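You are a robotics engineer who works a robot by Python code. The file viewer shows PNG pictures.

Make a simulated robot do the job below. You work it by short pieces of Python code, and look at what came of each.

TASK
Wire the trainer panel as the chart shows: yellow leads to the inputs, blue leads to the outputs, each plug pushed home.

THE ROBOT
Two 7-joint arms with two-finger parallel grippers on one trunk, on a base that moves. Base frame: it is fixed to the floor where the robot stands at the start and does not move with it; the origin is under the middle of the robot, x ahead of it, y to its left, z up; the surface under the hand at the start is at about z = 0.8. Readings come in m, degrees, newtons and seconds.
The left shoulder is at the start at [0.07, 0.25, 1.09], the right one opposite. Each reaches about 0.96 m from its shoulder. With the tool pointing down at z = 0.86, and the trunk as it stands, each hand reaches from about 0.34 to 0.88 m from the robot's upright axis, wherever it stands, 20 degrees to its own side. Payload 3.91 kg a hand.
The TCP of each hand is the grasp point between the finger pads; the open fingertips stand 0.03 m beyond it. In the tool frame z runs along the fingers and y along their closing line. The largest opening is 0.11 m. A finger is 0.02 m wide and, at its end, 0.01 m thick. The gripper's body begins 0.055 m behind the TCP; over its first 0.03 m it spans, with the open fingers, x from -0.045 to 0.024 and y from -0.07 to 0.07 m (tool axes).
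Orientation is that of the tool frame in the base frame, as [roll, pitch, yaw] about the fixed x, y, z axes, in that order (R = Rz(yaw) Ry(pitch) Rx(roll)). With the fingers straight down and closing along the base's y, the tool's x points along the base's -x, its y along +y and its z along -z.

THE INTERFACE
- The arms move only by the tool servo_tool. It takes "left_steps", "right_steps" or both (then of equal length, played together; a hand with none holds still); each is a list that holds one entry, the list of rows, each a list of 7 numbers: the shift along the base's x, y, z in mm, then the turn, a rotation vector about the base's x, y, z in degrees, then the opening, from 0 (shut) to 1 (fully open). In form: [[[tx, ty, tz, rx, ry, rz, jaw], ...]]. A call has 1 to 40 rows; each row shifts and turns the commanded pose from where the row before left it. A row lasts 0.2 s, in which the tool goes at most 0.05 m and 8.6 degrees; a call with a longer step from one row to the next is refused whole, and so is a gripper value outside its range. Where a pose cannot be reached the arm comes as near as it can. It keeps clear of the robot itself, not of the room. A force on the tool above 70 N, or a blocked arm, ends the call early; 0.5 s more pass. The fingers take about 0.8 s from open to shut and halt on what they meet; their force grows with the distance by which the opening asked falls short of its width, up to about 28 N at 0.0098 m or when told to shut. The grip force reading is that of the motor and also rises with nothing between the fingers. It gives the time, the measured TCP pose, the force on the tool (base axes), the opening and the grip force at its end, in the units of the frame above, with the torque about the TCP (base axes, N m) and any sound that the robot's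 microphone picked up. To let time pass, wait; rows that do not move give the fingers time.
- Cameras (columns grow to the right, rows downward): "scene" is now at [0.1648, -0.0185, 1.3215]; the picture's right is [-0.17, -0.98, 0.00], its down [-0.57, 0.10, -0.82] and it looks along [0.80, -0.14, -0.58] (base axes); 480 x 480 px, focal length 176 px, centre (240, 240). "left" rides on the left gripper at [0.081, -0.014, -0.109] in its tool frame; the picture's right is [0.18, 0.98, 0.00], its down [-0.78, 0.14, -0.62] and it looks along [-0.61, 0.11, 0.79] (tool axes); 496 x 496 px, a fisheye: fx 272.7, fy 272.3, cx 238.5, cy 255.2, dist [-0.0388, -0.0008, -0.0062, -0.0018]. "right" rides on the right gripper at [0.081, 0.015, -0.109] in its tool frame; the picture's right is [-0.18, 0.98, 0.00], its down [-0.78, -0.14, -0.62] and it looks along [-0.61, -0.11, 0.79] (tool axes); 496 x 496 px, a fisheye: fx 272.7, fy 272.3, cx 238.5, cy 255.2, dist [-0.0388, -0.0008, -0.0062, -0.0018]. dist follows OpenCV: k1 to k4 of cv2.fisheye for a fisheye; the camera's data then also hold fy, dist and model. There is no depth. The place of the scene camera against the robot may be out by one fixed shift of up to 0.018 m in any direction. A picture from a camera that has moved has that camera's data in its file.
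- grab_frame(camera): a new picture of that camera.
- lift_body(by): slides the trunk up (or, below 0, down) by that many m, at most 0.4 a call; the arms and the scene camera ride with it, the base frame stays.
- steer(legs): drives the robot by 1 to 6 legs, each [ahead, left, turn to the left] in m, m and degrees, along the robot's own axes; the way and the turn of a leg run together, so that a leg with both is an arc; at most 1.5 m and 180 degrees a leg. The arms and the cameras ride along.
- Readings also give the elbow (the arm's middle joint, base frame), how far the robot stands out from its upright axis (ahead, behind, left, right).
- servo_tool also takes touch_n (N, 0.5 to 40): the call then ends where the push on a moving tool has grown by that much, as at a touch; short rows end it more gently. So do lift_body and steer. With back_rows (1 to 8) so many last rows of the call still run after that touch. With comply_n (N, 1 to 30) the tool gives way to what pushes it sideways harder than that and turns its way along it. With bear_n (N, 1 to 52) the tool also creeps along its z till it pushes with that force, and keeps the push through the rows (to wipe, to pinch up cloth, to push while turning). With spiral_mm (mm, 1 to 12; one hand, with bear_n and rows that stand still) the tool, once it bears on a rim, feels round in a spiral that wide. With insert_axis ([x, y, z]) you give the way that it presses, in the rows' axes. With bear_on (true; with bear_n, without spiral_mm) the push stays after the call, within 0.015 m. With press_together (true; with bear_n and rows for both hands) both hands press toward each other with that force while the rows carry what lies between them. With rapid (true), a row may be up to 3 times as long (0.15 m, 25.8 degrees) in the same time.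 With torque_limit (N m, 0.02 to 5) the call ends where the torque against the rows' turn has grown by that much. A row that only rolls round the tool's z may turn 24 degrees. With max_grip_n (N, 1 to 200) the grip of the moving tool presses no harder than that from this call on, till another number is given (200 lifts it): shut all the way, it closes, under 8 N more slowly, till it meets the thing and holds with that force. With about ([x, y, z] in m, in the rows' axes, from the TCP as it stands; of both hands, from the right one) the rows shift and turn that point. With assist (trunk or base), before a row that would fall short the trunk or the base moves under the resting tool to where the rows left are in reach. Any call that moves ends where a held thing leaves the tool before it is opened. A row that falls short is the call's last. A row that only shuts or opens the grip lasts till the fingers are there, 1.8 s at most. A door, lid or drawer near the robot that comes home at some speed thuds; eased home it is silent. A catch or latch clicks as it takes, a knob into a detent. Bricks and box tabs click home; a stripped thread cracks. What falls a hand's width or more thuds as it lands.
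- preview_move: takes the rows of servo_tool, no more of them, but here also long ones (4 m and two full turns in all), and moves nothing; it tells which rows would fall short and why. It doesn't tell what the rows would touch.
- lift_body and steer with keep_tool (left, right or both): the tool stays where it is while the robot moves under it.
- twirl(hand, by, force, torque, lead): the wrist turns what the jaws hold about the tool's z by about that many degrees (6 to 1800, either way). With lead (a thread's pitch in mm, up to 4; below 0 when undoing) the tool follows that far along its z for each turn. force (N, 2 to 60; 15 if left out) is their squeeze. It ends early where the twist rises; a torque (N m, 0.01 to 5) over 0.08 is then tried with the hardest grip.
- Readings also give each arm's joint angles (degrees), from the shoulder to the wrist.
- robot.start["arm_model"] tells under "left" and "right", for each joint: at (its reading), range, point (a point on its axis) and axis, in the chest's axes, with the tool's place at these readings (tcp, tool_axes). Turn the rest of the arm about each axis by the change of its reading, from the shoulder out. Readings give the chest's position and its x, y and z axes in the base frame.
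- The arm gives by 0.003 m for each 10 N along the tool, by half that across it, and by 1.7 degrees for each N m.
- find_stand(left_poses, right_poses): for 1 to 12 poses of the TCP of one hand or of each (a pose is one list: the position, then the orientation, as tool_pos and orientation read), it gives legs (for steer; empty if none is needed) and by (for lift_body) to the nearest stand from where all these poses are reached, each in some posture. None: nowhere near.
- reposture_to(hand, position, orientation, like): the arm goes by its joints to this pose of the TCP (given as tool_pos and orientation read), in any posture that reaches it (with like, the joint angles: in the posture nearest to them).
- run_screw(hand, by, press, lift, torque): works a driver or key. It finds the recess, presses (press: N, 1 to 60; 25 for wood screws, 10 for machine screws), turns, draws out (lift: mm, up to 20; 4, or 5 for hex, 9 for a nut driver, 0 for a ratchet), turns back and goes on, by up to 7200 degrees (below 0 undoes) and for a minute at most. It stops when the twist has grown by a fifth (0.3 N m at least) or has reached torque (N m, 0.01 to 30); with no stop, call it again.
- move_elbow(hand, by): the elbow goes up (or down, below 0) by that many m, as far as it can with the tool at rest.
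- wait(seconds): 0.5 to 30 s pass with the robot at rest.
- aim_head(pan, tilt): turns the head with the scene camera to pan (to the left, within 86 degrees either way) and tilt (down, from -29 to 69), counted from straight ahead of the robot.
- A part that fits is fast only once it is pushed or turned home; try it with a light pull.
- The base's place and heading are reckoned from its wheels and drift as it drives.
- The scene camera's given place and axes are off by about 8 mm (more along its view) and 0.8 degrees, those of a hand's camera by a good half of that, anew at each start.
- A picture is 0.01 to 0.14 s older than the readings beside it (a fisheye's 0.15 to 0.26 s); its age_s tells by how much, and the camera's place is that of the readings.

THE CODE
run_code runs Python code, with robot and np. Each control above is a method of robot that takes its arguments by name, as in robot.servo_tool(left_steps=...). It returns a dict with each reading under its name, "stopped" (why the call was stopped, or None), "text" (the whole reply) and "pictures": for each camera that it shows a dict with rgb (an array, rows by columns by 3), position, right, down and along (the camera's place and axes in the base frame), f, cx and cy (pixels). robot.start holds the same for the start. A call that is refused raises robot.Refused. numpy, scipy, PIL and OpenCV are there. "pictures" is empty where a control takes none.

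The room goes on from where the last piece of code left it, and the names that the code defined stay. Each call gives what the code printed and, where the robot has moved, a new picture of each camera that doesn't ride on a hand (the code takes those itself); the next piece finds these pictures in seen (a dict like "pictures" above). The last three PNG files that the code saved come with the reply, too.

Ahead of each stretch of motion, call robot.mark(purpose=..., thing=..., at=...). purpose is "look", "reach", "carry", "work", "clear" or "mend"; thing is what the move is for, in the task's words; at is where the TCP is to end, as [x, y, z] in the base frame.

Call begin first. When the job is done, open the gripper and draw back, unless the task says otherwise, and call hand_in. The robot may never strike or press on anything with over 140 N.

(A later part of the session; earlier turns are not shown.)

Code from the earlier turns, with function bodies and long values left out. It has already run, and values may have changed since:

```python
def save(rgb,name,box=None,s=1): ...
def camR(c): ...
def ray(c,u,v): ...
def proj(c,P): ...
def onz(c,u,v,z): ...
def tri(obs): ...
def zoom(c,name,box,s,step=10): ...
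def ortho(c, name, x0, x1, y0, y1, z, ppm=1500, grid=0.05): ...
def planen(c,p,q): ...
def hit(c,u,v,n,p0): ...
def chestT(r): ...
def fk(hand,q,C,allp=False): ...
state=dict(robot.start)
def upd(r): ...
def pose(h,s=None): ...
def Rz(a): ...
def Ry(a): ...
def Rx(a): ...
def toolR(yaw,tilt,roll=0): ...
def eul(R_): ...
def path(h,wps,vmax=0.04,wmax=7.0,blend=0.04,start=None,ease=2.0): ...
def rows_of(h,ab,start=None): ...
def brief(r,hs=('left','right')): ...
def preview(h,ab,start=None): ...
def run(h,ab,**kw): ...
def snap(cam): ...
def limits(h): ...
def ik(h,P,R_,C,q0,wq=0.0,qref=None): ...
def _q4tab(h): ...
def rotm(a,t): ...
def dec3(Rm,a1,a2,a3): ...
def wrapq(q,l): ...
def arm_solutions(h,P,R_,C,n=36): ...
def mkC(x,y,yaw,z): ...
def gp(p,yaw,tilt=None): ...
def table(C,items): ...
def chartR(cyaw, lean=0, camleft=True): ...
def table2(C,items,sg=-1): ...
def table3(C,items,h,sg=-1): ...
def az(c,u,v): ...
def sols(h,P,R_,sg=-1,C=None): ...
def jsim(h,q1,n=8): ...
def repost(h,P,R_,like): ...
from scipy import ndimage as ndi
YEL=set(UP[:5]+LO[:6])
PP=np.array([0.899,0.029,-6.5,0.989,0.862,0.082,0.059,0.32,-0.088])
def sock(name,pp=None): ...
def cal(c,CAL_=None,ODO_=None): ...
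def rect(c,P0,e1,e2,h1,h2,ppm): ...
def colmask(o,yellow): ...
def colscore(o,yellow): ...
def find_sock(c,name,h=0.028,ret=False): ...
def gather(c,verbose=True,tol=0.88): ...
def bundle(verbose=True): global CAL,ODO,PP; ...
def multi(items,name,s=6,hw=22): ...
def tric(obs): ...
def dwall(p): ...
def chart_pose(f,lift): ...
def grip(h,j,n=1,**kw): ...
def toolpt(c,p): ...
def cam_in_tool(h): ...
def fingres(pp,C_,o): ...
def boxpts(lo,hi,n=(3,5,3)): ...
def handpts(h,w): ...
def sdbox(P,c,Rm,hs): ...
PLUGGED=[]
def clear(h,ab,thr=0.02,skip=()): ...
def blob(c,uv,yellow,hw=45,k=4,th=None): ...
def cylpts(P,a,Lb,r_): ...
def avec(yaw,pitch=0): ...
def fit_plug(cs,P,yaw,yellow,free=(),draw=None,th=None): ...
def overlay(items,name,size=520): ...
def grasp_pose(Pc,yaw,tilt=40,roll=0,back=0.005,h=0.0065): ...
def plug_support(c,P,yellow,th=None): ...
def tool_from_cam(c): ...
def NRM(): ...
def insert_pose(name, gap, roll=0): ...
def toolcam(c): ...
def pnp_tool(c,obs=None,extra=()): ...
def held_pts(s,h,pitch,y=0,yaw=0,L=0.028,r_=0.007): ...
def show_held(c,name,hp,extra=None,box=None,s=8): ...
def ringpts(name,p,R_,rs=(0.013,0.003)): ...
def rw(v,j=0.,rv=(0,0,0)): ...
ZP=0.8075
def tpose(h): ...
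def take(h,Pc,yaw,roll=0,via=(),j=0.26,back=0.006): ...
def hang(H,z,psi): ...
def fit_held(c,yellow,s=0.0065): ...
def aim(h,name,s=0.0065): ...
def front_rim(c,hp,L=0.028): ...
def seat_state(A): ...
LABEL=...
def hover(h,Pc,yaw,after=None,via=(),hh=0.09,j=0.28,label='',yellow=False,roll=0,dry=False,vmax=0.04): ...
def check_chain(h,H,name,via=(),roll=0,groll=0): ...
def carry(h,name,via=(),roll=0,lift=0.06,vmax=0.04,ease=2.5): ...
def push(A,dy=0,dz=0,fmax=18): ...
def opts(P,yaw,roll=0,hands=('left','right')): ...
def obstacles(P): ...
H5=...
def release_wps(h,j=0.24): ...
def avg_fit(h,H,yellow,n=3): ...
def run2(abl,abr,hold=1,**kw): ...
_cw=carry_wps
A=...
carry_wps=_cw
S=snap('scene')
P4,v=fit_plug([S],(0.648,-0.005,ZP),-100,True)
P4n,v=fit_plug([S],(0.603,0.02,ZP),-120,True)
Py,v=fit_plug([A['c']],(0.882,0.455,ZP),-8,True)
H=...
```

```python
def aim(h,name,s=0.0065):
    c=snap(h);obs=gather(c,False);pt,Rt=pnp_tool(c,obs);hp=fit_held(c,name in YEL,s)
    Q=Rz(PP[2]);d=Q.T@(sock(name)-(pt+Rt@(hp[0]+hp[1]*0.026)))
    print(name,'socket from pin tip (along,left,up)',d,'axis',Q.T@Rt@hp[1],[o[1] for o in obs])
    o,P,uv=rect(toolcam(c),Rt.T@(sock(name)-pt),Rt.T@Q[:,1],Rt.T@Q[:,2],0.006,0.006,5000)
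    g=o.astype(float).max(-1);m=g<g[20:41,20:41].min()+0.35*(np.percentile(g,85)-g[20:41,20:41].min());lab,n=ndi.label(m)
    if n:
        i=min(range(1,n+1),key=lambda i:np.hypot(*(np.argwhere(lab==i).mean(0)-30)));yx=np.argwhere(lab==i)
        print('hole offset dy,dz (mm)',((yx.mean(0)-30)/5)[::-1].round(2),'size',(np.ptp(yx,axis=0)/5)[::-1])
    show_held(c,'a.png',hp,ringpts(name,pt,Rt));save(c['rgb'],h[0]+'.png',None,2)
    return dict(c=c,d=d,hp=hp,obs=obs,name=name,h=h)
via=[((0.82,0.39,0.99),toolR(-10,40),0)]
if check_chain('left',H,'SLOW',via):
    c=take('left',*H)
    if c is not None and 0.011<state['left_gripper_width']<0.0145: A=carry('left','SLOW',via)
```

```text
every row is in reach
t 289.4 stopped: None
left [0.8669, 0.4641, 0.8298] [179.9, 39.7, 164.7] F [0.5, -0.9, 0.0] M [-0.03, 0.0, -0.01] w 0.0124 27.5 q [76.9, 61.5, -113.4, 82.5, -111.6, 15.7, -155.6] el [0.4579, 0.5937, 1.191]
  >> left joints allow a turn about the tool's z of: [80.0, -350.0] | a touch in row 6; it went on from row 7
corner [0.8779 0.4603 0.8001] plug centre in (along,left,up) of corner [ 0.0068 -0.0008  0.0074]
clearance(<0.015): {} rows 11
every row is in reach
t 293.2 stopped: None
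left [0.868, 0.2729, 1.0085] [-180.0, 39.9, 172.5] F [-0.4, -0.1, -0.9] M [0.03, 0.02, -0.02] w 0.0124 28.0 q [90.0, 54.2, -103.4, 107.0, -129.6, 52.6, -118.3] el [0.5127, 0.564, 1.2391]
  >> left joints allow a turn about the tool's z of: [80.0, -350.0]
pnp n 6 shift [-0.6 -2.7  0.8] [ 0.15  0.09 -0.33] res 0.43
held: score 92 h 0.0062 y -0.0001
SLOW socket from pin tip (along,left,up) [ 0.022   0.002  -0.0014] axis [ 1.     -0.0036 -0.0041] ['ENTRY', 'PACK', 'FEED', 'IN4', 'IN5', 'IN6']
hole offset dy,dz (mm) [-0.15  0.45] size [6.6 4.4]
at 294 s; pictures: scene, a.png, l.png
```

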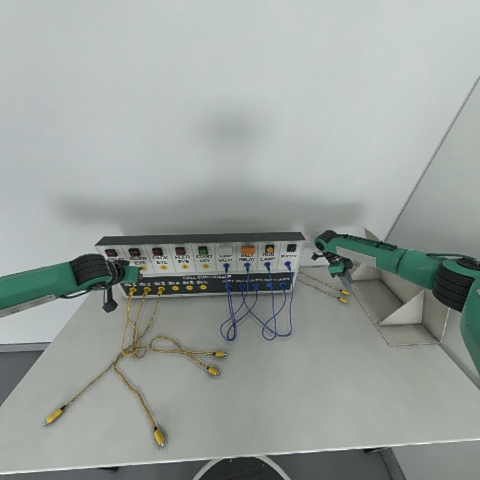

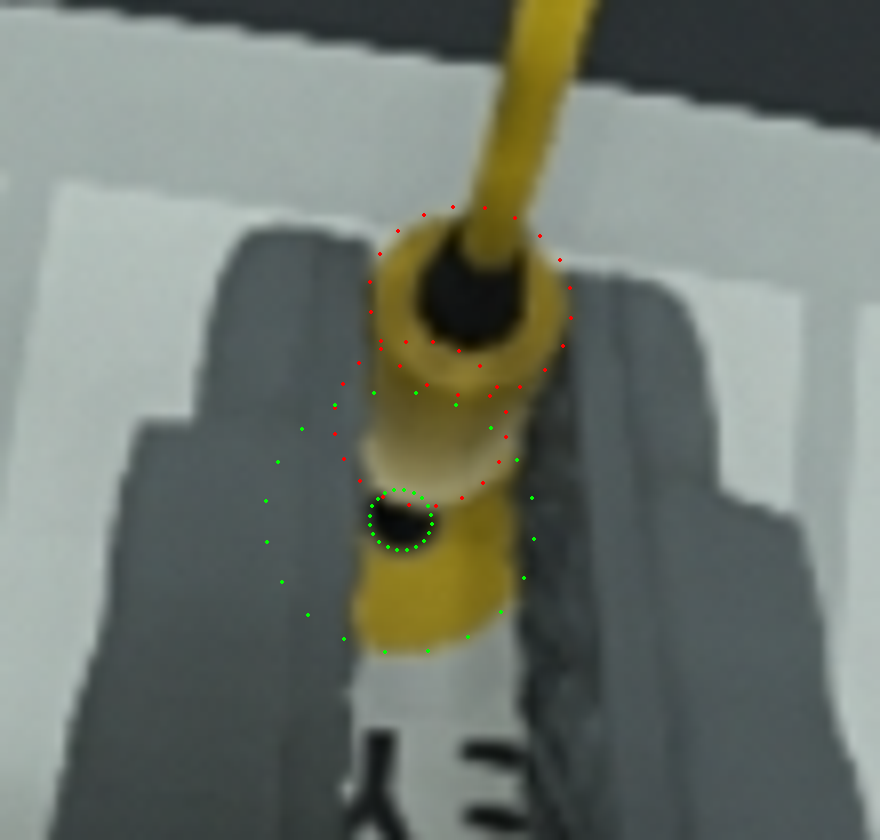

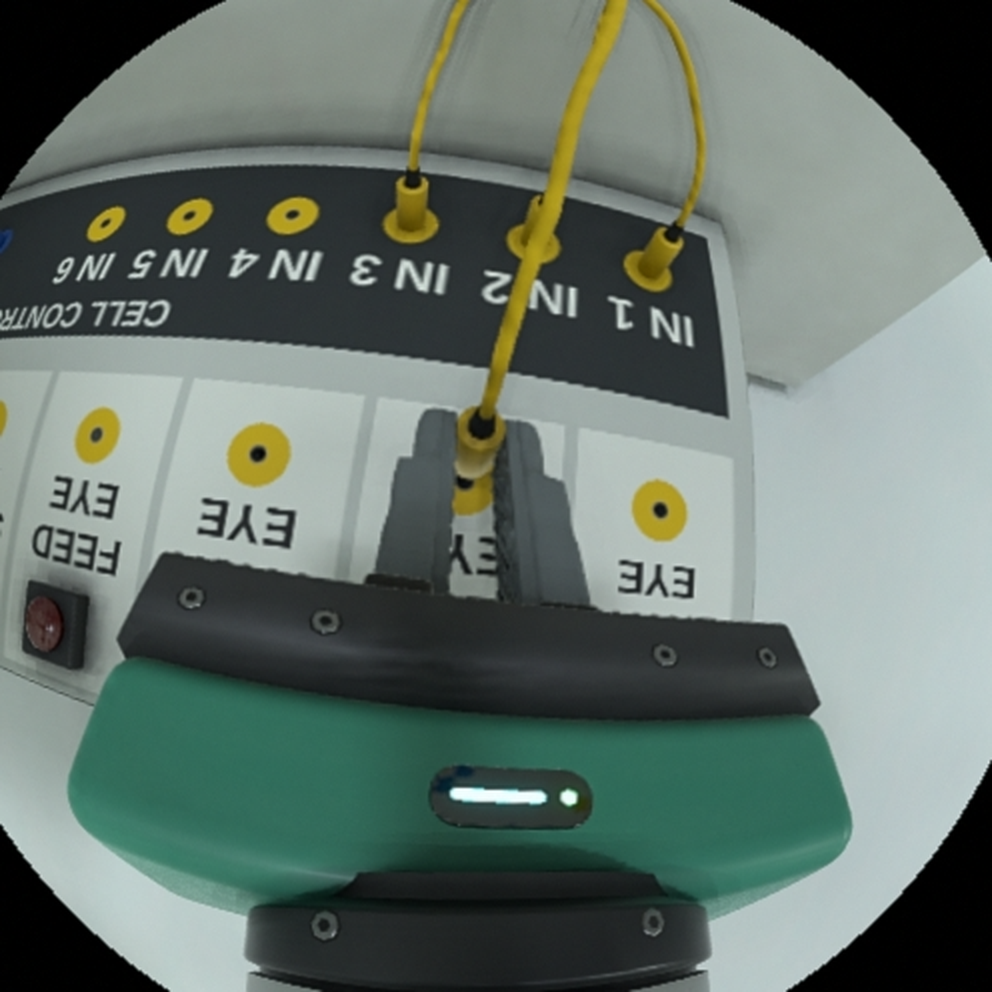

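```python
ok=push(A)
print(ok, PLUGGED)
import inspect
```

```text
t 298.1 stopped: None
left [0.8975, 0.2698, 1.007] [180.0, 40.3, 172.6] F [1.9, -0.1, 1.3] M [0.04, -0.04, 0.01] w 0.0124 27.8 q [89.4, 51.1, -102.7, 101.3, -128.0, 50.8, -120.9] el [0.5236, 0.548, 1.2381]
  >> left joints allow a turn about the tool's z of: [70.0, -350.0] | a touch in row 16; it went on from row 20 | heard: snap
pnp n 6 shift [ 0.2 -2.3  0.6] [ 0.23  0.13 -0.27] res 0.5
  socket from plug centre [ 0.0169  0.0004 -0.    ] F (pull+,left,up) [1.9 0.1 1.3]
SEATED
True ['OUT5', 'OUT3', 'OUT2', 'OUT1', 'RUN', 'BUZZ', 'GRIP', 'BELT', 'IN3', 'IN2', 'IN1', 'SLOW']
at 298 s; pictures: scene, a.png
```

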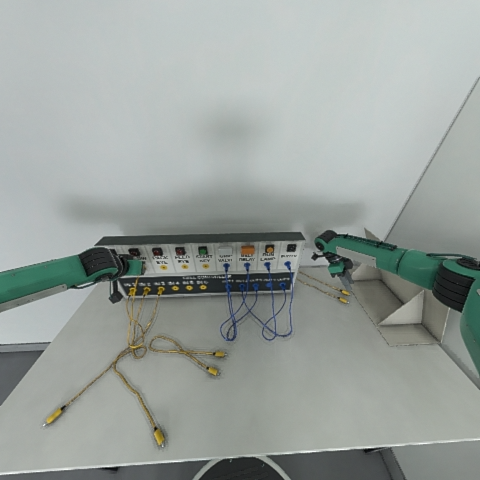

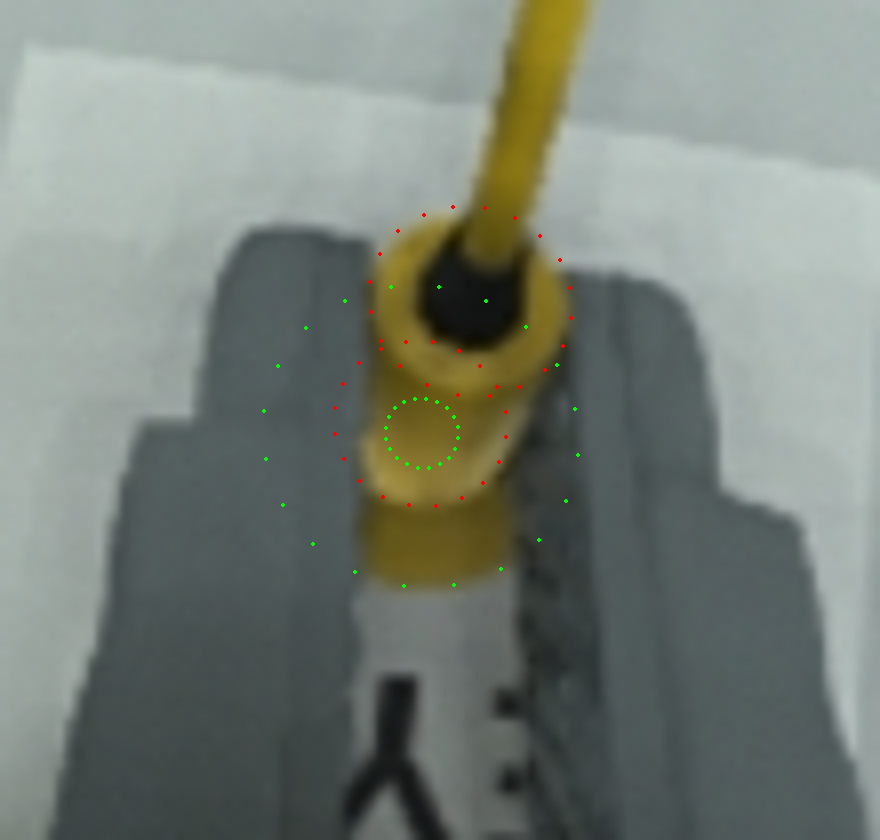

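```python
S=snap('scene')
ortho(cal(S),'l.png',0.40,0.95,-0.30,0.55,ZP,1300)
print(state['left'] if 'left' in state else state.keys())
```

```text
dict_keys(['stopped', 'text', 'clock', 'left_tool_pos', 'left_orientation', 'left_ft_force', 'left_moment', 'left_gripper_width', 'left_finger_force', 'left_joint angles', 'left_elbow', 'right_tool_pos', 'right_orientation', 'right_ft_force', 'right_moment', 'right_gripper_width', 'right_finger_force', 'right_joint angles', 'right_elbow', 'trunk travel left (down, up)', 'robot x, y, heading', 'stands out', 'chest position', 'chest axes', 'head pan, tilt', 'pictures', 'arm_model', "right joints allow a turn about the tool's z of", 'left_mean force', 'right_mean force', 'stopped in row 7 (right hand)', 'stopped in row 11 (right hand)', 'stopped in row 13 (right hand)', 'heard', "left joints allow a turn about the tool's z of", 'a touch in row 6; it went on from row 7', 'a touch in row 17; it went on from row 20', 'a touch in row 5; it went on from row 7', 'a touch in row 18; it went on from row 20', 'a touch in row 19; it went on from row 21', 'a touch in row 17; it went on from row 21', 'a touch in row 15; it went on from row 20', 'a touch in row 16; it went on from row 21', 'a touch in row 16; it went on from row 20'])
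at 298 s; pictures: l.png
```

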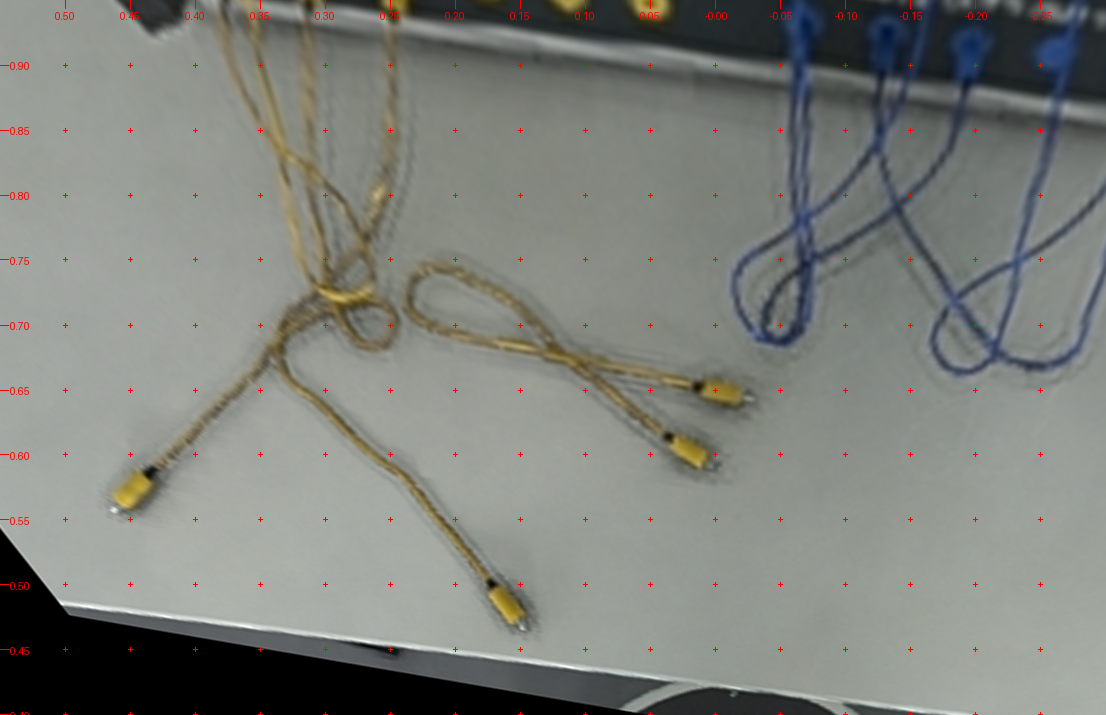

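```python
zoom(S,'z.png',(130,320,240,390),9)
P4=np.array([0.648,-0.005,ZP]);P4n=np.array([0.6035,0.020,ZP])
opts(P4,-103,hands=('left',));opts(P4n,-122.6,hands=('left',))
Pg,Rg=grasp_pose(P4n,-122.6,40,0,back=0.006)
s=sols('left',Pg+[0,0,0.10],Rg,-1);print([(round(x[0]),x[1].round(0)) for x in s[:3]])
jsim('left',s[0][1])
print(sock('IN4'),sock('IN6'),sock('START'),sock('PACK'),sock('FEED'),sock('ENTRY'))
```

```text
[ 0.648 -0.005  0.808] -103
    l-1 m40 [ 35  30 -61 103  74 -67 -50] el[0.47 0.44 0.96]
    l+1 m40 [  35   30  -61  103 -106   67  130] el[0.47 0.44 0.96]
[0.604 0.02  0.808] -122.6
    l-1 m40 [ 43  34 -71 104  87 -70 -67] el[0.5  0.46 1.  ]
    l+1 m40 [ 43  34 -71 104 -93  70 113] el[0.5  0.46 1.  ]
[(32, array([ 43.,  33., -59., 112.,  88., -82., -57.])), (32, array([ 52.,  37., -70., 112.,  94., -73., -58.])), (32, array([ 62.,  39., -82., 112.,  99., -65., -59.]))]
  tip [0.91 0.27 0.99] wrist [0.77 0.28 1.15] el [0.53 0.55 1.24]
  tip [0.86 0.13 0.98] wrist [0.76 0.25 1.14] el [0.54 0.54 1.21]
  tip [0.83 0.04 1.04] wrist [0.75 0.23 1.13] el [0.54 0.53 1.18]
  tip [0.84 0.01 1.09] wrist [0.74 0.2  1.11] el [0.55 0.52 1.15]
  tip [0.88 0.02 1.1 ] wrist [0.73 0.18 1.1 ] el [0.55 0.5  1.12]
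  tip [0.89 0.04 1.04] wrist [0.72 0.17 1.1 ] el [0.54 0.49 1.09]
  tip [0.84 0.04 0.96] wrist [0.7  0.15 1.09] el [0.53 0.48 1.06]
  tip [0.74 0.03 0.9 ] wrist [0.69 0.14 1.08] el [0.52 0.47 1.03]
  tip [0.6  0.02 0.91] wrist [0.68 0.14 1.08] el [0.5  0.46 1.  ]
[0.9203 0.1628 0.8584] [0.9046 0.0438 0.8584] [0.9014 0.0192 0.9843] [0.9227 0.1816 0.9843] [0.9121 0.1004 0.9843] [0.944  0.3439 0.9843]
at 298 s; pictures: z.png
```

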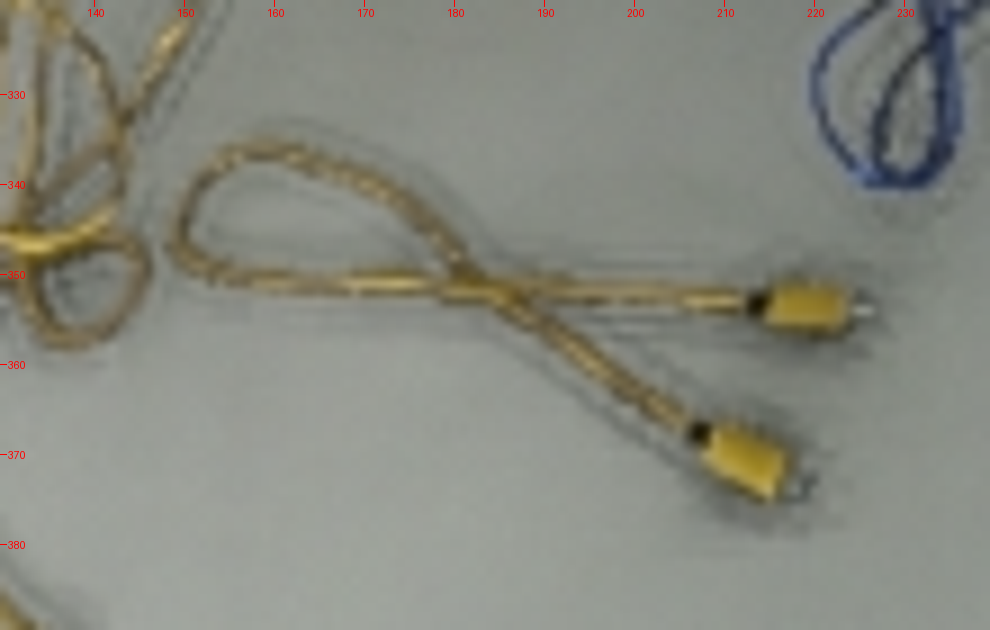

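```python
ims=[snap('scene')['rgb'].astype(float) for _ in range(10)]
m=np.mean(ims,0)
from PIL import Image
crop=m[335:372,160:210]
crop=np.clip((crop-crop.min())/(crop.max()-crop.min())*255,0,255).astype(np.uint8)
Image.fromarray(crop).resize((1000,740),Image.BICUBIC).save('z.png')
p,R_=pose('left')
Pr=p-NRM()*0.14+[0,-0.02,0.08]
q0=np.array(state['left_joint angles'])
ss=sols('left',Pr,R_,1);q1=min(ss,key=lambda x:np.abs(x[1]-q0).sum())[1];print(q1.round(0))
for PP4,yw in((P4,-103),(P4n,-122.6)):
    Pg,Rg=grasp_pose(PP4,yw,40,0,back=0.006)
    s=sols('left',Pg+[0,0,0.10],Rg,-1);q2=min(s[:6],key=lambda x:np.abs(x[1]-q1).sum())[1];print(q2.round(0))
    ab=[]
    for f in np.linspace(0,1,13):
        P,Rr,ps=fk('left',q1+(q2-q1)*f,chestT(state),True);ab.append((P,Rr,0.28));print('  tip',(P+Rr[:,2]*.03).round(2),'cam',(P+Rr@np.array([0.081,-0.014,-0.109])).round(2),'wrist',ps[5].round(2))
    clear('left',ab,0.06)
```

```text
[  99.   64. -103.  128. -126.   63. -114.]
[  82.   36. -107.  112.  101.  -38.  -40.]
  tip [0.78 0.27 1.06] cam [0.63 0.27 1.12] wrist [0.64 0.28 1.23]
  tip [0.74 0.2  1.03] cam [0.6  0.23 1.12] wrist [0.64 0.27 1.22]
  tip [0.7  0.14 1.03] cam [0.59 0.18 1.15] wrist [0.65 0.26 1.21]
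  tip [0.67 0.09 1.05] cam [0.6  0.15 1.18] wrist [0.66 0.25 1.2 ]
  tip [0.66 0.05 1.07] cam [0.63 0.13 1.21] wrist [0.66 0.24 1.18]
  tip [0.67 0.02 1.1 ] cam [0.67 0.12 1.22] wrist [0.67 0.23 1.17]
  tip [0.7  0.   1.11] cam [0.71 0.12 1.21] wrist [0.67 0.21 1.16]
  tip [ 0.73 -0.01  1.1 ] cam [0.76 0.13 1.18] wrist [0.68 0.2  1.14]
  tip [ 0.75 -0.01  1.07] cam [0.78 0.13 1.14] wrist [0.68 0.19 1.13]
  tip [ 0.76 -0.01  1.02] cam [0.78 0.14 1.08] wrist [0.68 0.17 1.12]
  tip [ 0.74 -0.01  0.97] cam [0.76 0.15 1.02] wrist [0.68 0.16 1.1 ]
  tip [ 0.7  -0.    0.93] cam [0.72 0.15 0.98] wrist [0.68 0.15 1.09]
  tip [ 0.65 -0.01  0.91] cam [0.67 0.14 0.96] wrist [0.68 0.13 1.08]
clearance(<0.06): {} rows 13
[  82.   37. -107.  112.  113.  -48.  -64.]
  tip [0.78 0.27 1.06] cam [0.63 0.27 1.12] wrist [0.64 0.28 1.23]
  tip [0.73 0.2  1.03] cam [0.6  0.23 1.12] wrist [0.64 0.27 1.22]
  tip [0.69 0.14 1.03] cam [0.59 0.19 1.15] wrist [0.65 0.26 1.21]
  tip [0.67 0.08 1.05] cam [0.6  0.16 1.18] wrist [0.66 0.25 1.2 ]
  tip [0.67 0.04 1.08] cam [0.62 0.14 1.21] wrist [0.66 0.24 1.18]
  tip [0.69 0.02 1.11] cam [0.66 0.13 1.22] wrist [0.67 0.23 1.17]
  tip [0.72 0.01 1.11] cam [0.71 0.13 1.22] wrist [0.67 0.22 1.16]
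  tip [0.75 0.   1.09] cam [0.75 0.13 1.19] wrist [0.68 0.2  1.14]
  tip [0.77 0.01 1.05] cam [0.78 0.14 1.14] wrist [0.68 0.19 1.13]
  tip [0.76 0.01 1.  ] cam [0.79 0.15 1.08] wrist [0.68 0.18 1.12]
  tip [0.73 0.02 0.95] cam [0.76 0.16 1.03] wrist [0.68 0.17 1.1 ]
  tip [0.67 0.02 0.91] cam [0.72 0.16 0.98] wrist [0.68 0.15 1.09]
  tip [0.6  0.02 0.91] cam [0.67 0.15 0.96] wrist [0.68 0.14 1.08]
clearance(<0.06): {} rows 13
at 298 s; pictures: z.png
```

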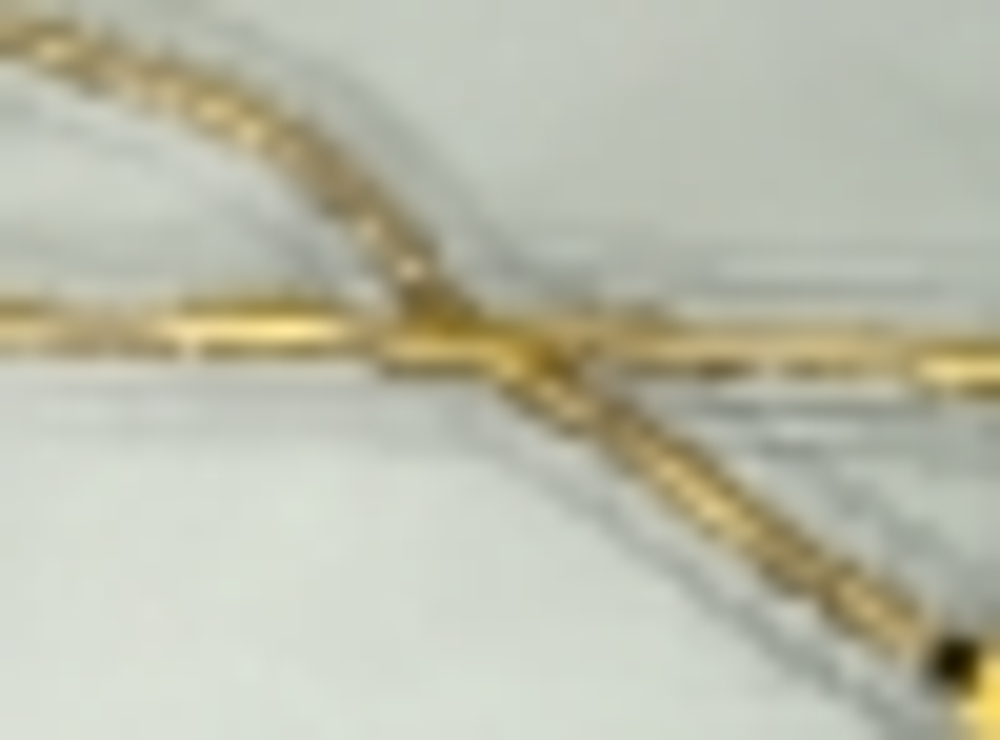

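```python
h='left'
Pg,Rg=grasp_pose(P4n,-122.6,40,0,back=0.006)
ab=path(h,[(w[0],w[1],0.24) for w in release_wps(h)[:1]]+[(Pr,R_,0.28)])
robot.mark(purpose='clear',thing='plug in '+LABEL['SLOW'],at=[float(x) for x in Pr])
grip(h,0.24)
ab=path(h,release_wps(h)[:1]+[(Pr,R_,0.28)])
run2(ab,None,hold=0)
robot.mark(purpose='reach',thing='plug of a yellow lead',at=[float(x) for x in Pg])
repost(h,Pg+[0,0,0.10],Rg,[62,39,-82,112,99,-65,-59])
upd(robot.wait(seconds=0.5))
c=snap(h);save(c['rgb'],'l.png',None,2)
P,v=fit_plug([c],P4n,-122.6,True,(),'a.png');print('plug',P,round(v['yaw'],1),'rms',round(v['rms'],2))
H4=(P,v['yaw'])
```

```text
t 298.7 stopped: None
left [0.8982, 0.2702, 1.0062] [179.8, 39.8, 172.6] F [0.1, 0.5, 0.0] M [0.03, 0.01, 0.0] w 0.0266 0.1 q [89.5, 51.0, -102.7, 101.2, -127.2, 51.2, -121.3] el [0.5285, 0.5485, 1.2393]
  >> left joints allow a turn about the tool's z of: [70.0, -350.0]
t 300.5 stopped: None
left [0.758, 0.2684, 1.0895] [180.0, 40.4, 172.9] F [0.1, 0.7, 1.3] M [-0.04, -0.04, -0.01] w 0.0315 0.1 q [95.4, 64.6, -98.7, 128.5, -127.3, 65.5, -113.9] el [0.4499, 0.6042, 1.2637]
  >> left joints allow a turn about the tool's z of: [60.0, -300.0]
t 306.1 stopped: None
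left [0.6131, 0.034, 0.9307] [-179.9, 40.0, 57.4] F [-0.1, 0.4, 0.0] M [-0.01, 0.0, 0.04] w 0.0315 0.1 q [61.6, 38.5, -83.1, 112.2, 98.6, -64.0, -58.6] el [0.548, 0.4852, 1.0984]
plug [0.6028 0.0214 0.8075] -123.9 rms 0.68
at 307 s; pictures: scene, l.png, a.png
```

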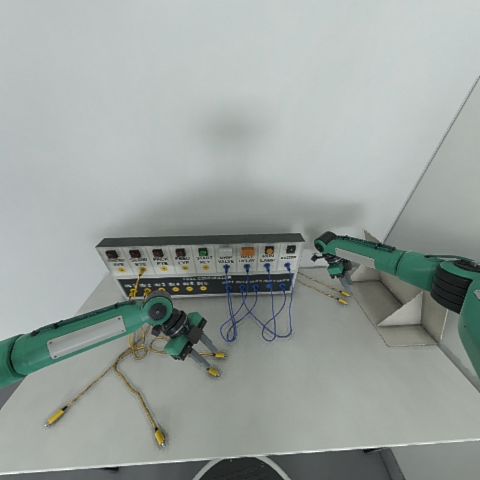

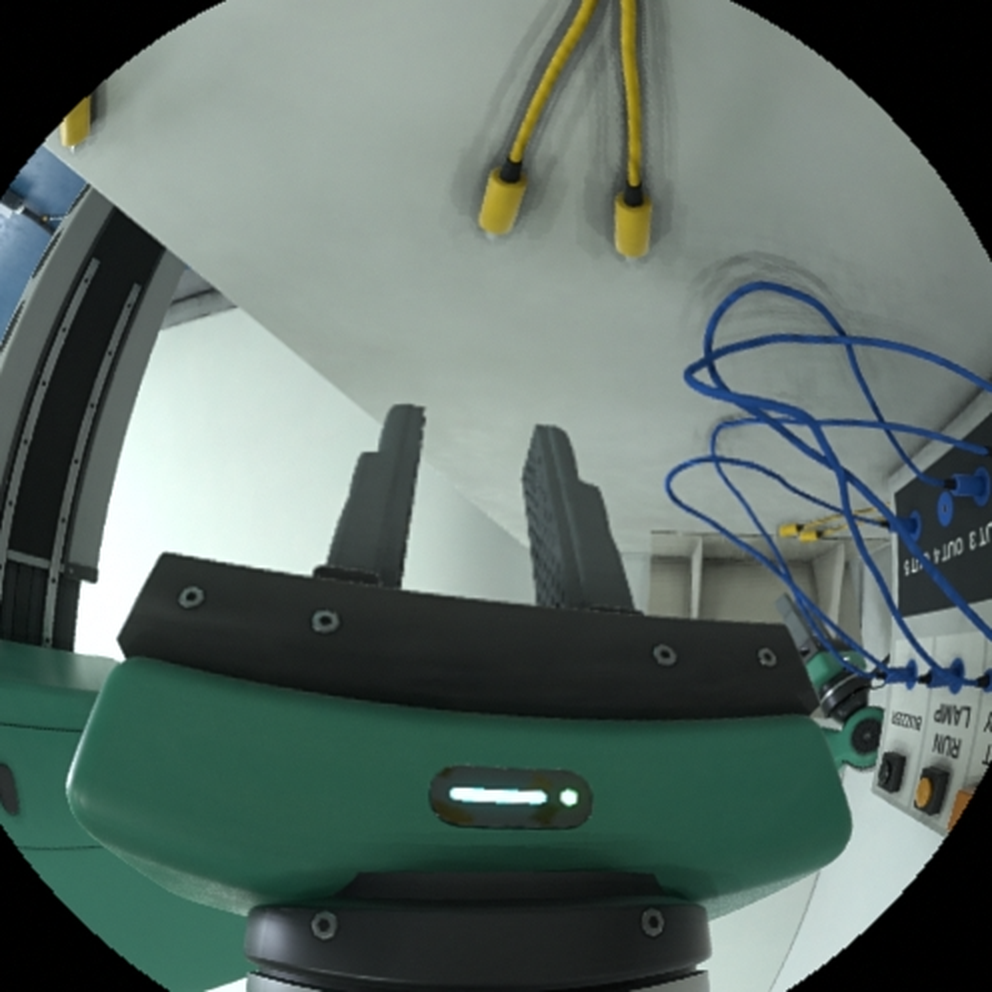

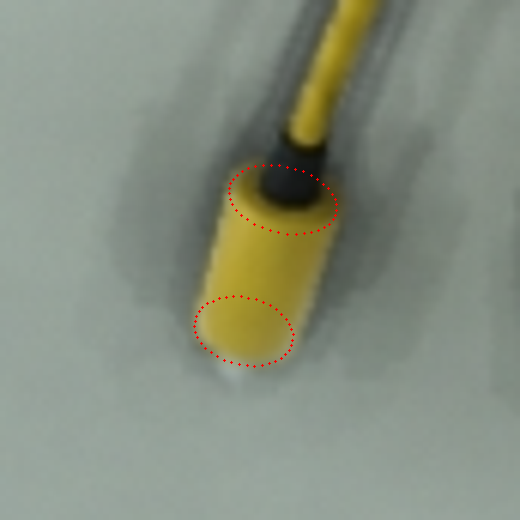

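```python
if check_chain('left',H4,'IN4'):
    c=take('left',*H4)
    w=state['left_gripper_width'];print(w)
    if c is not None and 0.011<w<0.0145:
        A=carry('left','IN4')
```

```text
every row is in reach
t 311.0 stopped: None
left [0.6121, 0.0355, 0.8299] [179.9, 39.7, 56.0] F [0.0, 0.6, -0.1] M [0.0, 0.0, 0.01] w 0.0125 27.7 q [53.4, 36.1, -85.8, 103.4, 93.8, -60.2, -68.1] el [0.5286, 0.4741, 1.0534]
  >> left joints allow a turn about the tool's z of: [100.0, -240.0] | a touch in row 6; it went on from row 7
corner [0.6055 0.0257 0.8011] plug centre in (along,left,up) of corner [0.0051 0.0002 0.0064]
0.0125
clearance(<0.015): {} rows 21
every row is in reach
t 316.1 stopped: None
left [0.8536, 0.1717, 0.8815] [-179.6, 40.4, 172.7] F [-0.5, -0.1, 0.3] M [0.01, 0.04, -0.02] w 0.0126 27.8 q [45.0, 37.4, -63.4, 100.9, 24.2, -65.4, 53.4] el [0.5002, 0.4771, 1.0244]
  >> left joints allow a turn about the tool's z of: [290.0, -180.0]
pnp n 2 shift [-0.6 -0.9 -0.4] [ 0.01  0.01 -0.04] res 0.07
held: score 103 h 0.0050 y 0.0003
IN4 socket from pin tip (along,left,up) [0.0226 0.0008 0.0011] axis [1.     0.0007 0.006 ] ['IN5', 'IN6']
hole offset dy,dz (mm) [-0.12 -0.29] size [6.2 5.8]
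at 316 s; pictures: scene, a.png, l.png
```

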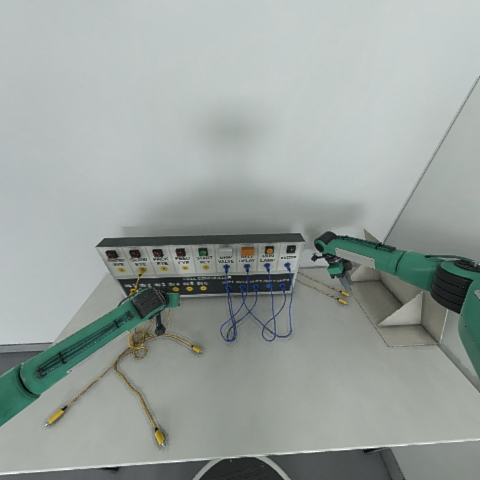

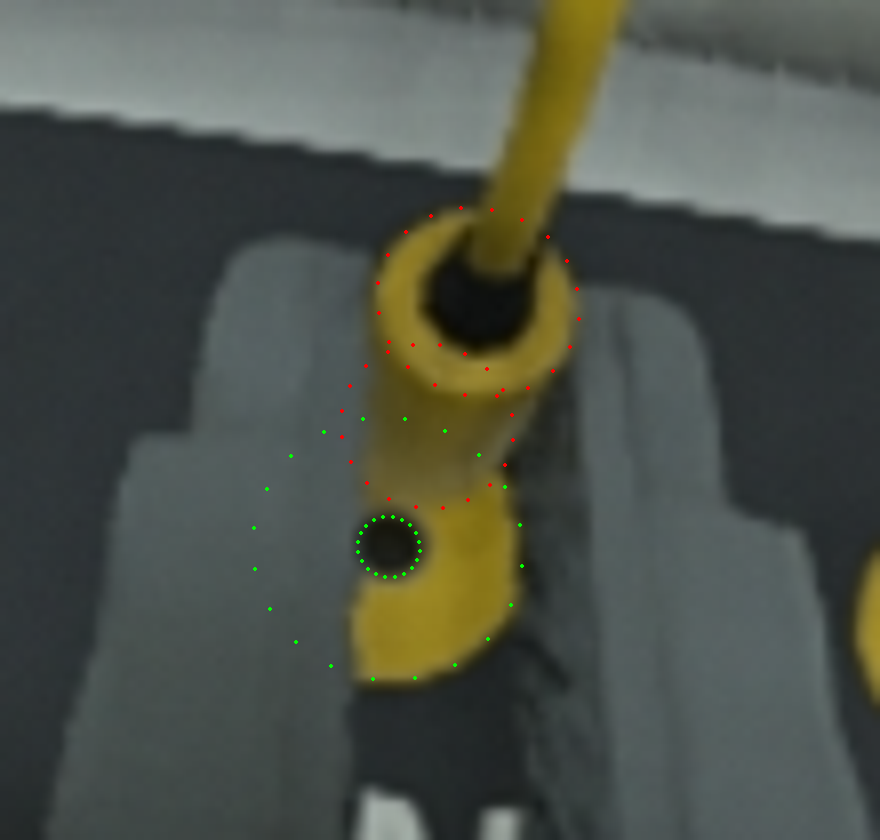

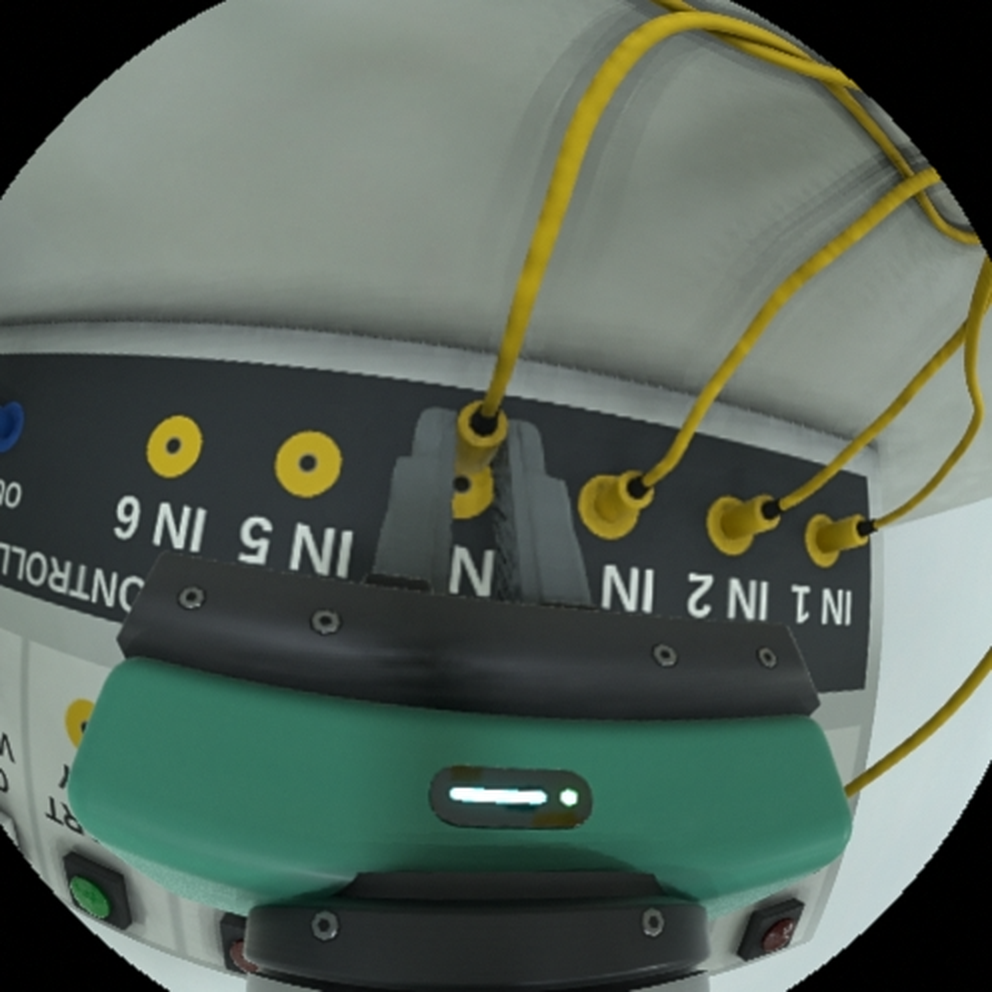

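```python
ok=push(A)
S=snap('scene');ortho(cal(S),'l.png',0.40,0.95,-0.30,0.55,ZP,1300)
```

```text
t 320.6 stopped: None
left [0.8876, 0.1696, 0.8826] [-179.9, 40.2, 172.5] F [2.8, 0.6, -0.6] M [0.01, -0.01, 0.08] w 0.0126 28.0 q [47.7, 34.7, -63.7, 94.6, 26.1, -63.4, 50.7] el [0.517, 0.4637, 1.0325]
  >> left joints allow a turn about the tool's z of: [280.0, -180.0] | a touch in row 17; it went on from row 20 | heard: snap
pnp n 3 shift [-1.2 -1.5 -0.4] [ 0.01  0.01 -0.04] res 0.25
  socket from plug centre [ 0.0154 -0.0006  0.0001] F (pull+,left,up) [ 2.7  1.  -0.6]
SEATED
at 321 s; pictures: scene, a.png, l.png
```

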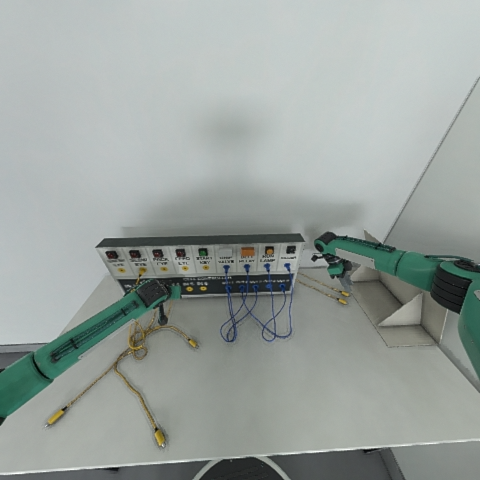

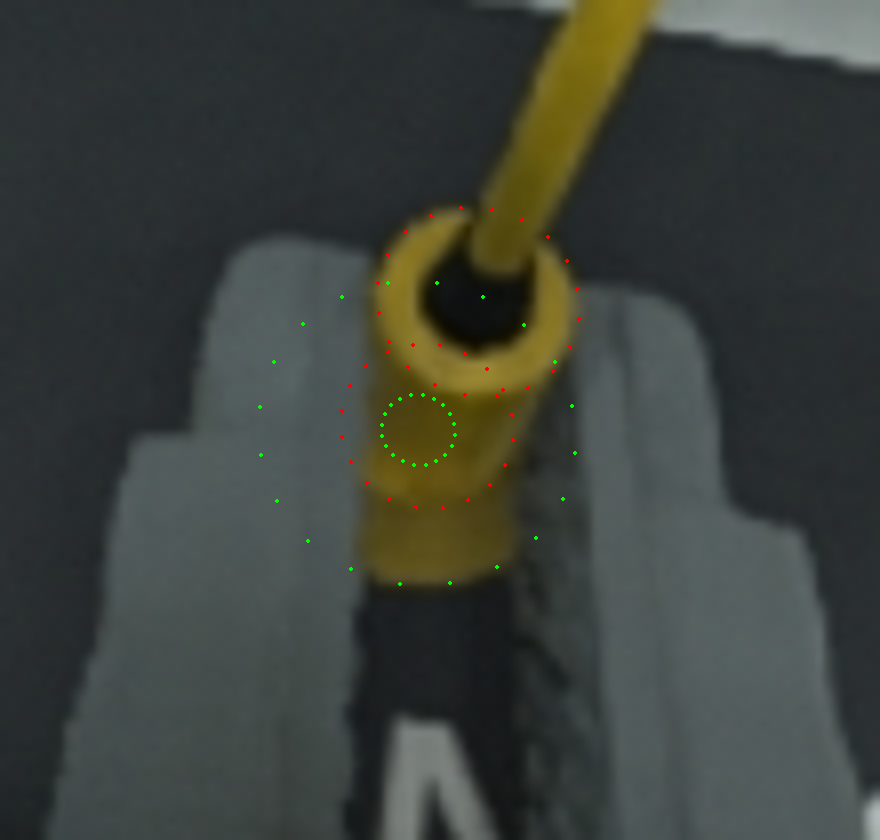

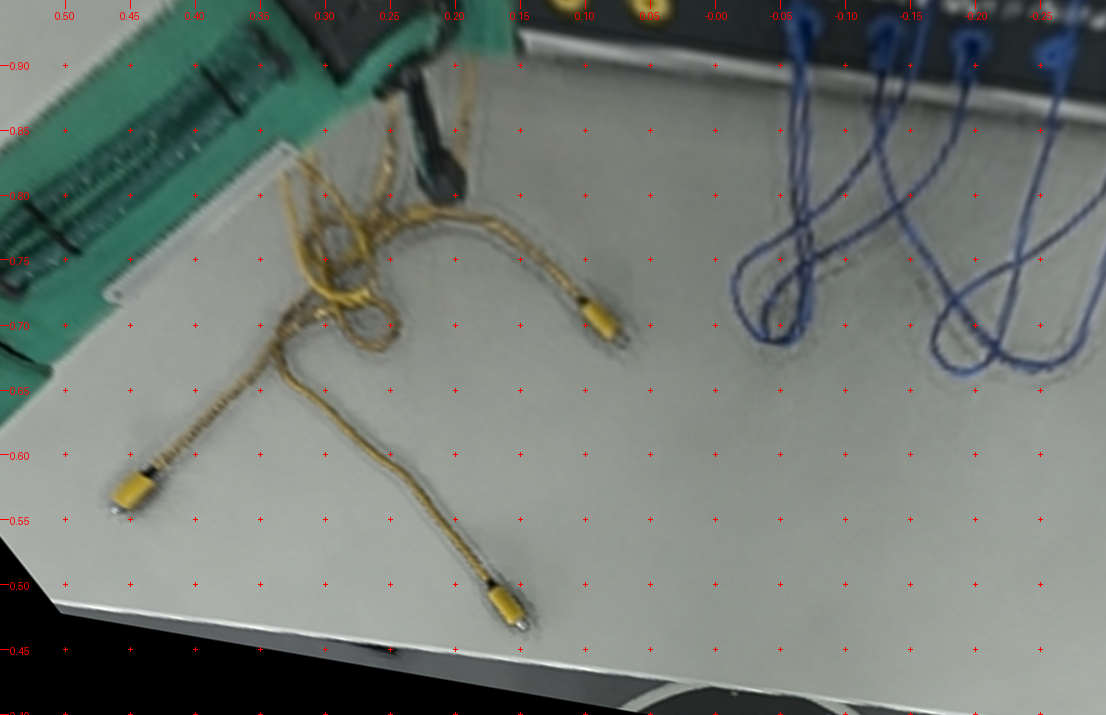

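```python
Y4b=np.array([0.703,0.088,ZP])
P,v=fit_plug([S],Y4b,-137,True,(),'z.png');print(P,v['yaw'],v['rms'])
hover('left',Y4b,-137,after='IN4',via=[(np.array([0.74,0.12,0.96]),toolR(-45,40),0.28)],hh=0.10,yellow=True,dry=True)
Pg,Rg=grasp_pose(Y4b,-137,40,0,back=0.006);clear('left',[(Pg,Rg,0.26)],0.08);print(Pg+Rg@np.array([0.081,-0.014,-0.109]))
```

```text
[0.7047 0.089  0.8075] -135.2808052042035 0.24343998804172273
clearance(<0.02): {} rows 22
every row is in reach
clearance(<0.08): {('finger', 'table'): (0.0003, 0), ('body', 'table'): (0.0564, 0), ('body', 'panel'): (0.0706, 0), ('body', 'plugs'): (0.0657, 0), ('wrist', 'panel'): (0.0602, 0), ('wrist', 'lamps'): (0.0632, 0), ('wrist', 'plugs'): (0.0489, 0), ('cam', 'table'): (0.0404, 0), ('cam', 'plugs'): (0.0297, 0)} rows 1
[0.8031 0.2005 0.8616]
at 321 s; pictures: scene, z.png
```

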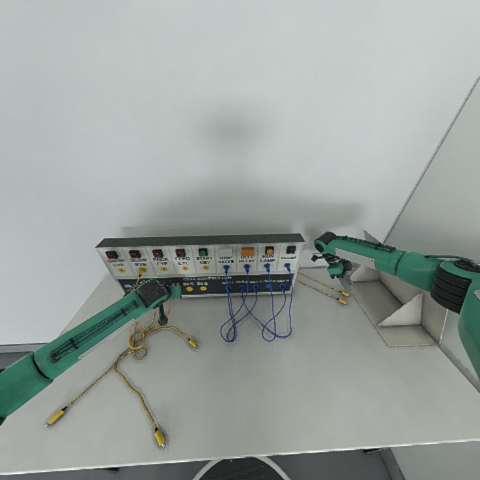

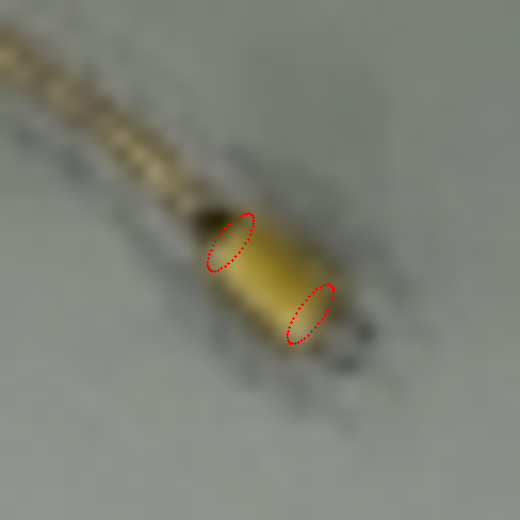

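```python
H4b=hover('left',P,v['yaw'],after='IN4',via=[(np.array([0.74,0.12,0.96]),toolR(-45,40),0.28)],hh=0.10,yellow=True,label='free plug of the IN 4 lead')
```

```text
clearance(<0.02): {} rows 22
every row is in reach
t 321.4 stopped: None
left [0.886, 0.1685, 0.8816] [-179.9, 40.2, 172.5] F [0.5, -0.5, -0.1] M [0.0, 0.02, -0.02] w 0.0271 0.0 q [47.6, 34.7, -63.7, 94.8, 26.1, -63.5, 50.8] el [0.5153, 0.4635, 1.032]
  >> left joints allow a turn about the tool's z of: [280.0, -180.0]
t 326.6 stopped: None
left [0.7173, 0.1027, 0.9305] [-179.5, 39.9, 45.1] F [0.4, 0.1, -0.3] M [0.01, 0.02, -0.01] w 0.0307 0.2 q [60.5, 35.3, -72.9, 90.7, 105.9, -85.5, -85.2] el [0.5581, 0.4659, 1.0926]
  >> left joints allow a turn about the tool's z of: [80.0, -290.0]
plug [0.7035 0.0893 0.8075] -136.5 rms 0.87
at 327 s; pictures: scene, l.png, a.png
```

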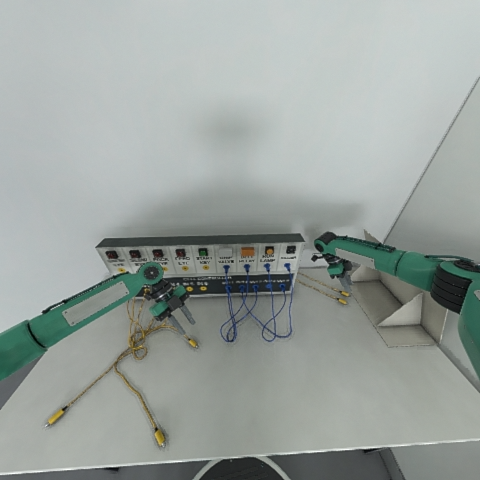

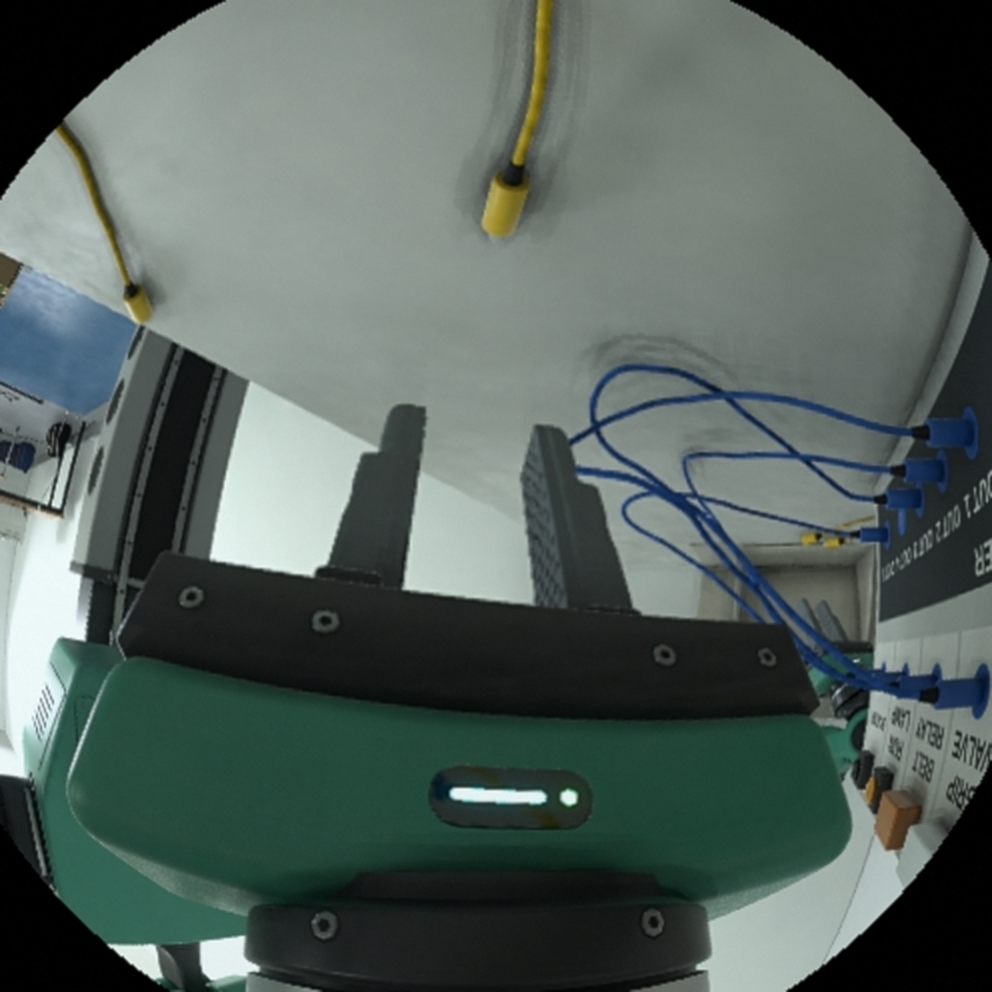

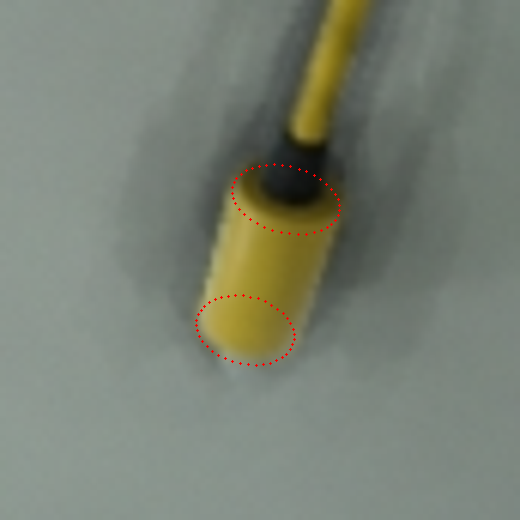

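```python
c=take('left',*H4b)
w=state['left_gripper_width'];print(w)
if c is not None and 0.011<w<0.0145:
    p,R_=pose('left')
    PK=np.array([0.70,0.235,1.03])
    ab=path('left',[(p+[-0.005,0,0.07],R_,0),(p+[-0.02,0.04,0.16],toolR(-105,40),0),(PK,toolR(-55,40),0)],vmax=0.035,ease=2.5)
    clear('left',ab[2:],0.02);pv=preview('left',ab)
    if 'every row is in reach' in pv['text']:
        robot.mark(purpose='carry',thing='yellow plug to '+LABEL['START'],at=[float(x) for x in PK])
        run2(ab,None)
        c=snap('left');save(c['rgb'],'l.png',None,2)
c=snap('right');save(c['rgb'],'r.png',None,2)
P,v=fit_plug([c],H5[0],H5[1],True,(),'a.png');print('plug',P,round(v['yaw'],1),'rms',round(v['rms'],2));H5=(P,v['yaw'])
```

```text
t 331.1 stopped: None
left [0.7182, 0.1023, 0.8301] [179.6, 40.1, 43.7] F [0.1, -0.6, 0.0] M [0.02, 0.0, 0.01] w 0.0129 28.3 q [54.6, 32.1, -76.6, 81.7, 102.1, -80.2, -95.3] el [0.5482, 0.4464, 1.0541]
  >> left joints allow a turn about the tool's z of: [70.0, -290.0] | a touch in row 6; it went on from row 7
corner [0.7091 0.0933 0.8008] plug centre in (along,left,up) of corner [ 0.0068 -0.0009  0.0067]
0.0129
clearance(<0.02): {} rows 15
every row is in reach
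t 335.1 stopped: None
left [0.6989, 0.2361, 1.0315] [-179.8, 40.2, 124.8] F [0.3, 0.5, -0.8] M [-0.01, -0.02, -0.01] w 0.0129 28.3 q [56.5, 70.7, -64.8, 126.8, 79.0, -50.6, -2.5] el [0.3897, 0.6219, 1.1757]
  >> left joints allow a turn about the tool's z of: [170.0, -170.0]
plug [ 0.7692 -0.5572  0.8075] -138.2 rms 0.88
at 335 s; pictures: scene, l.png, r.png, a.png
```

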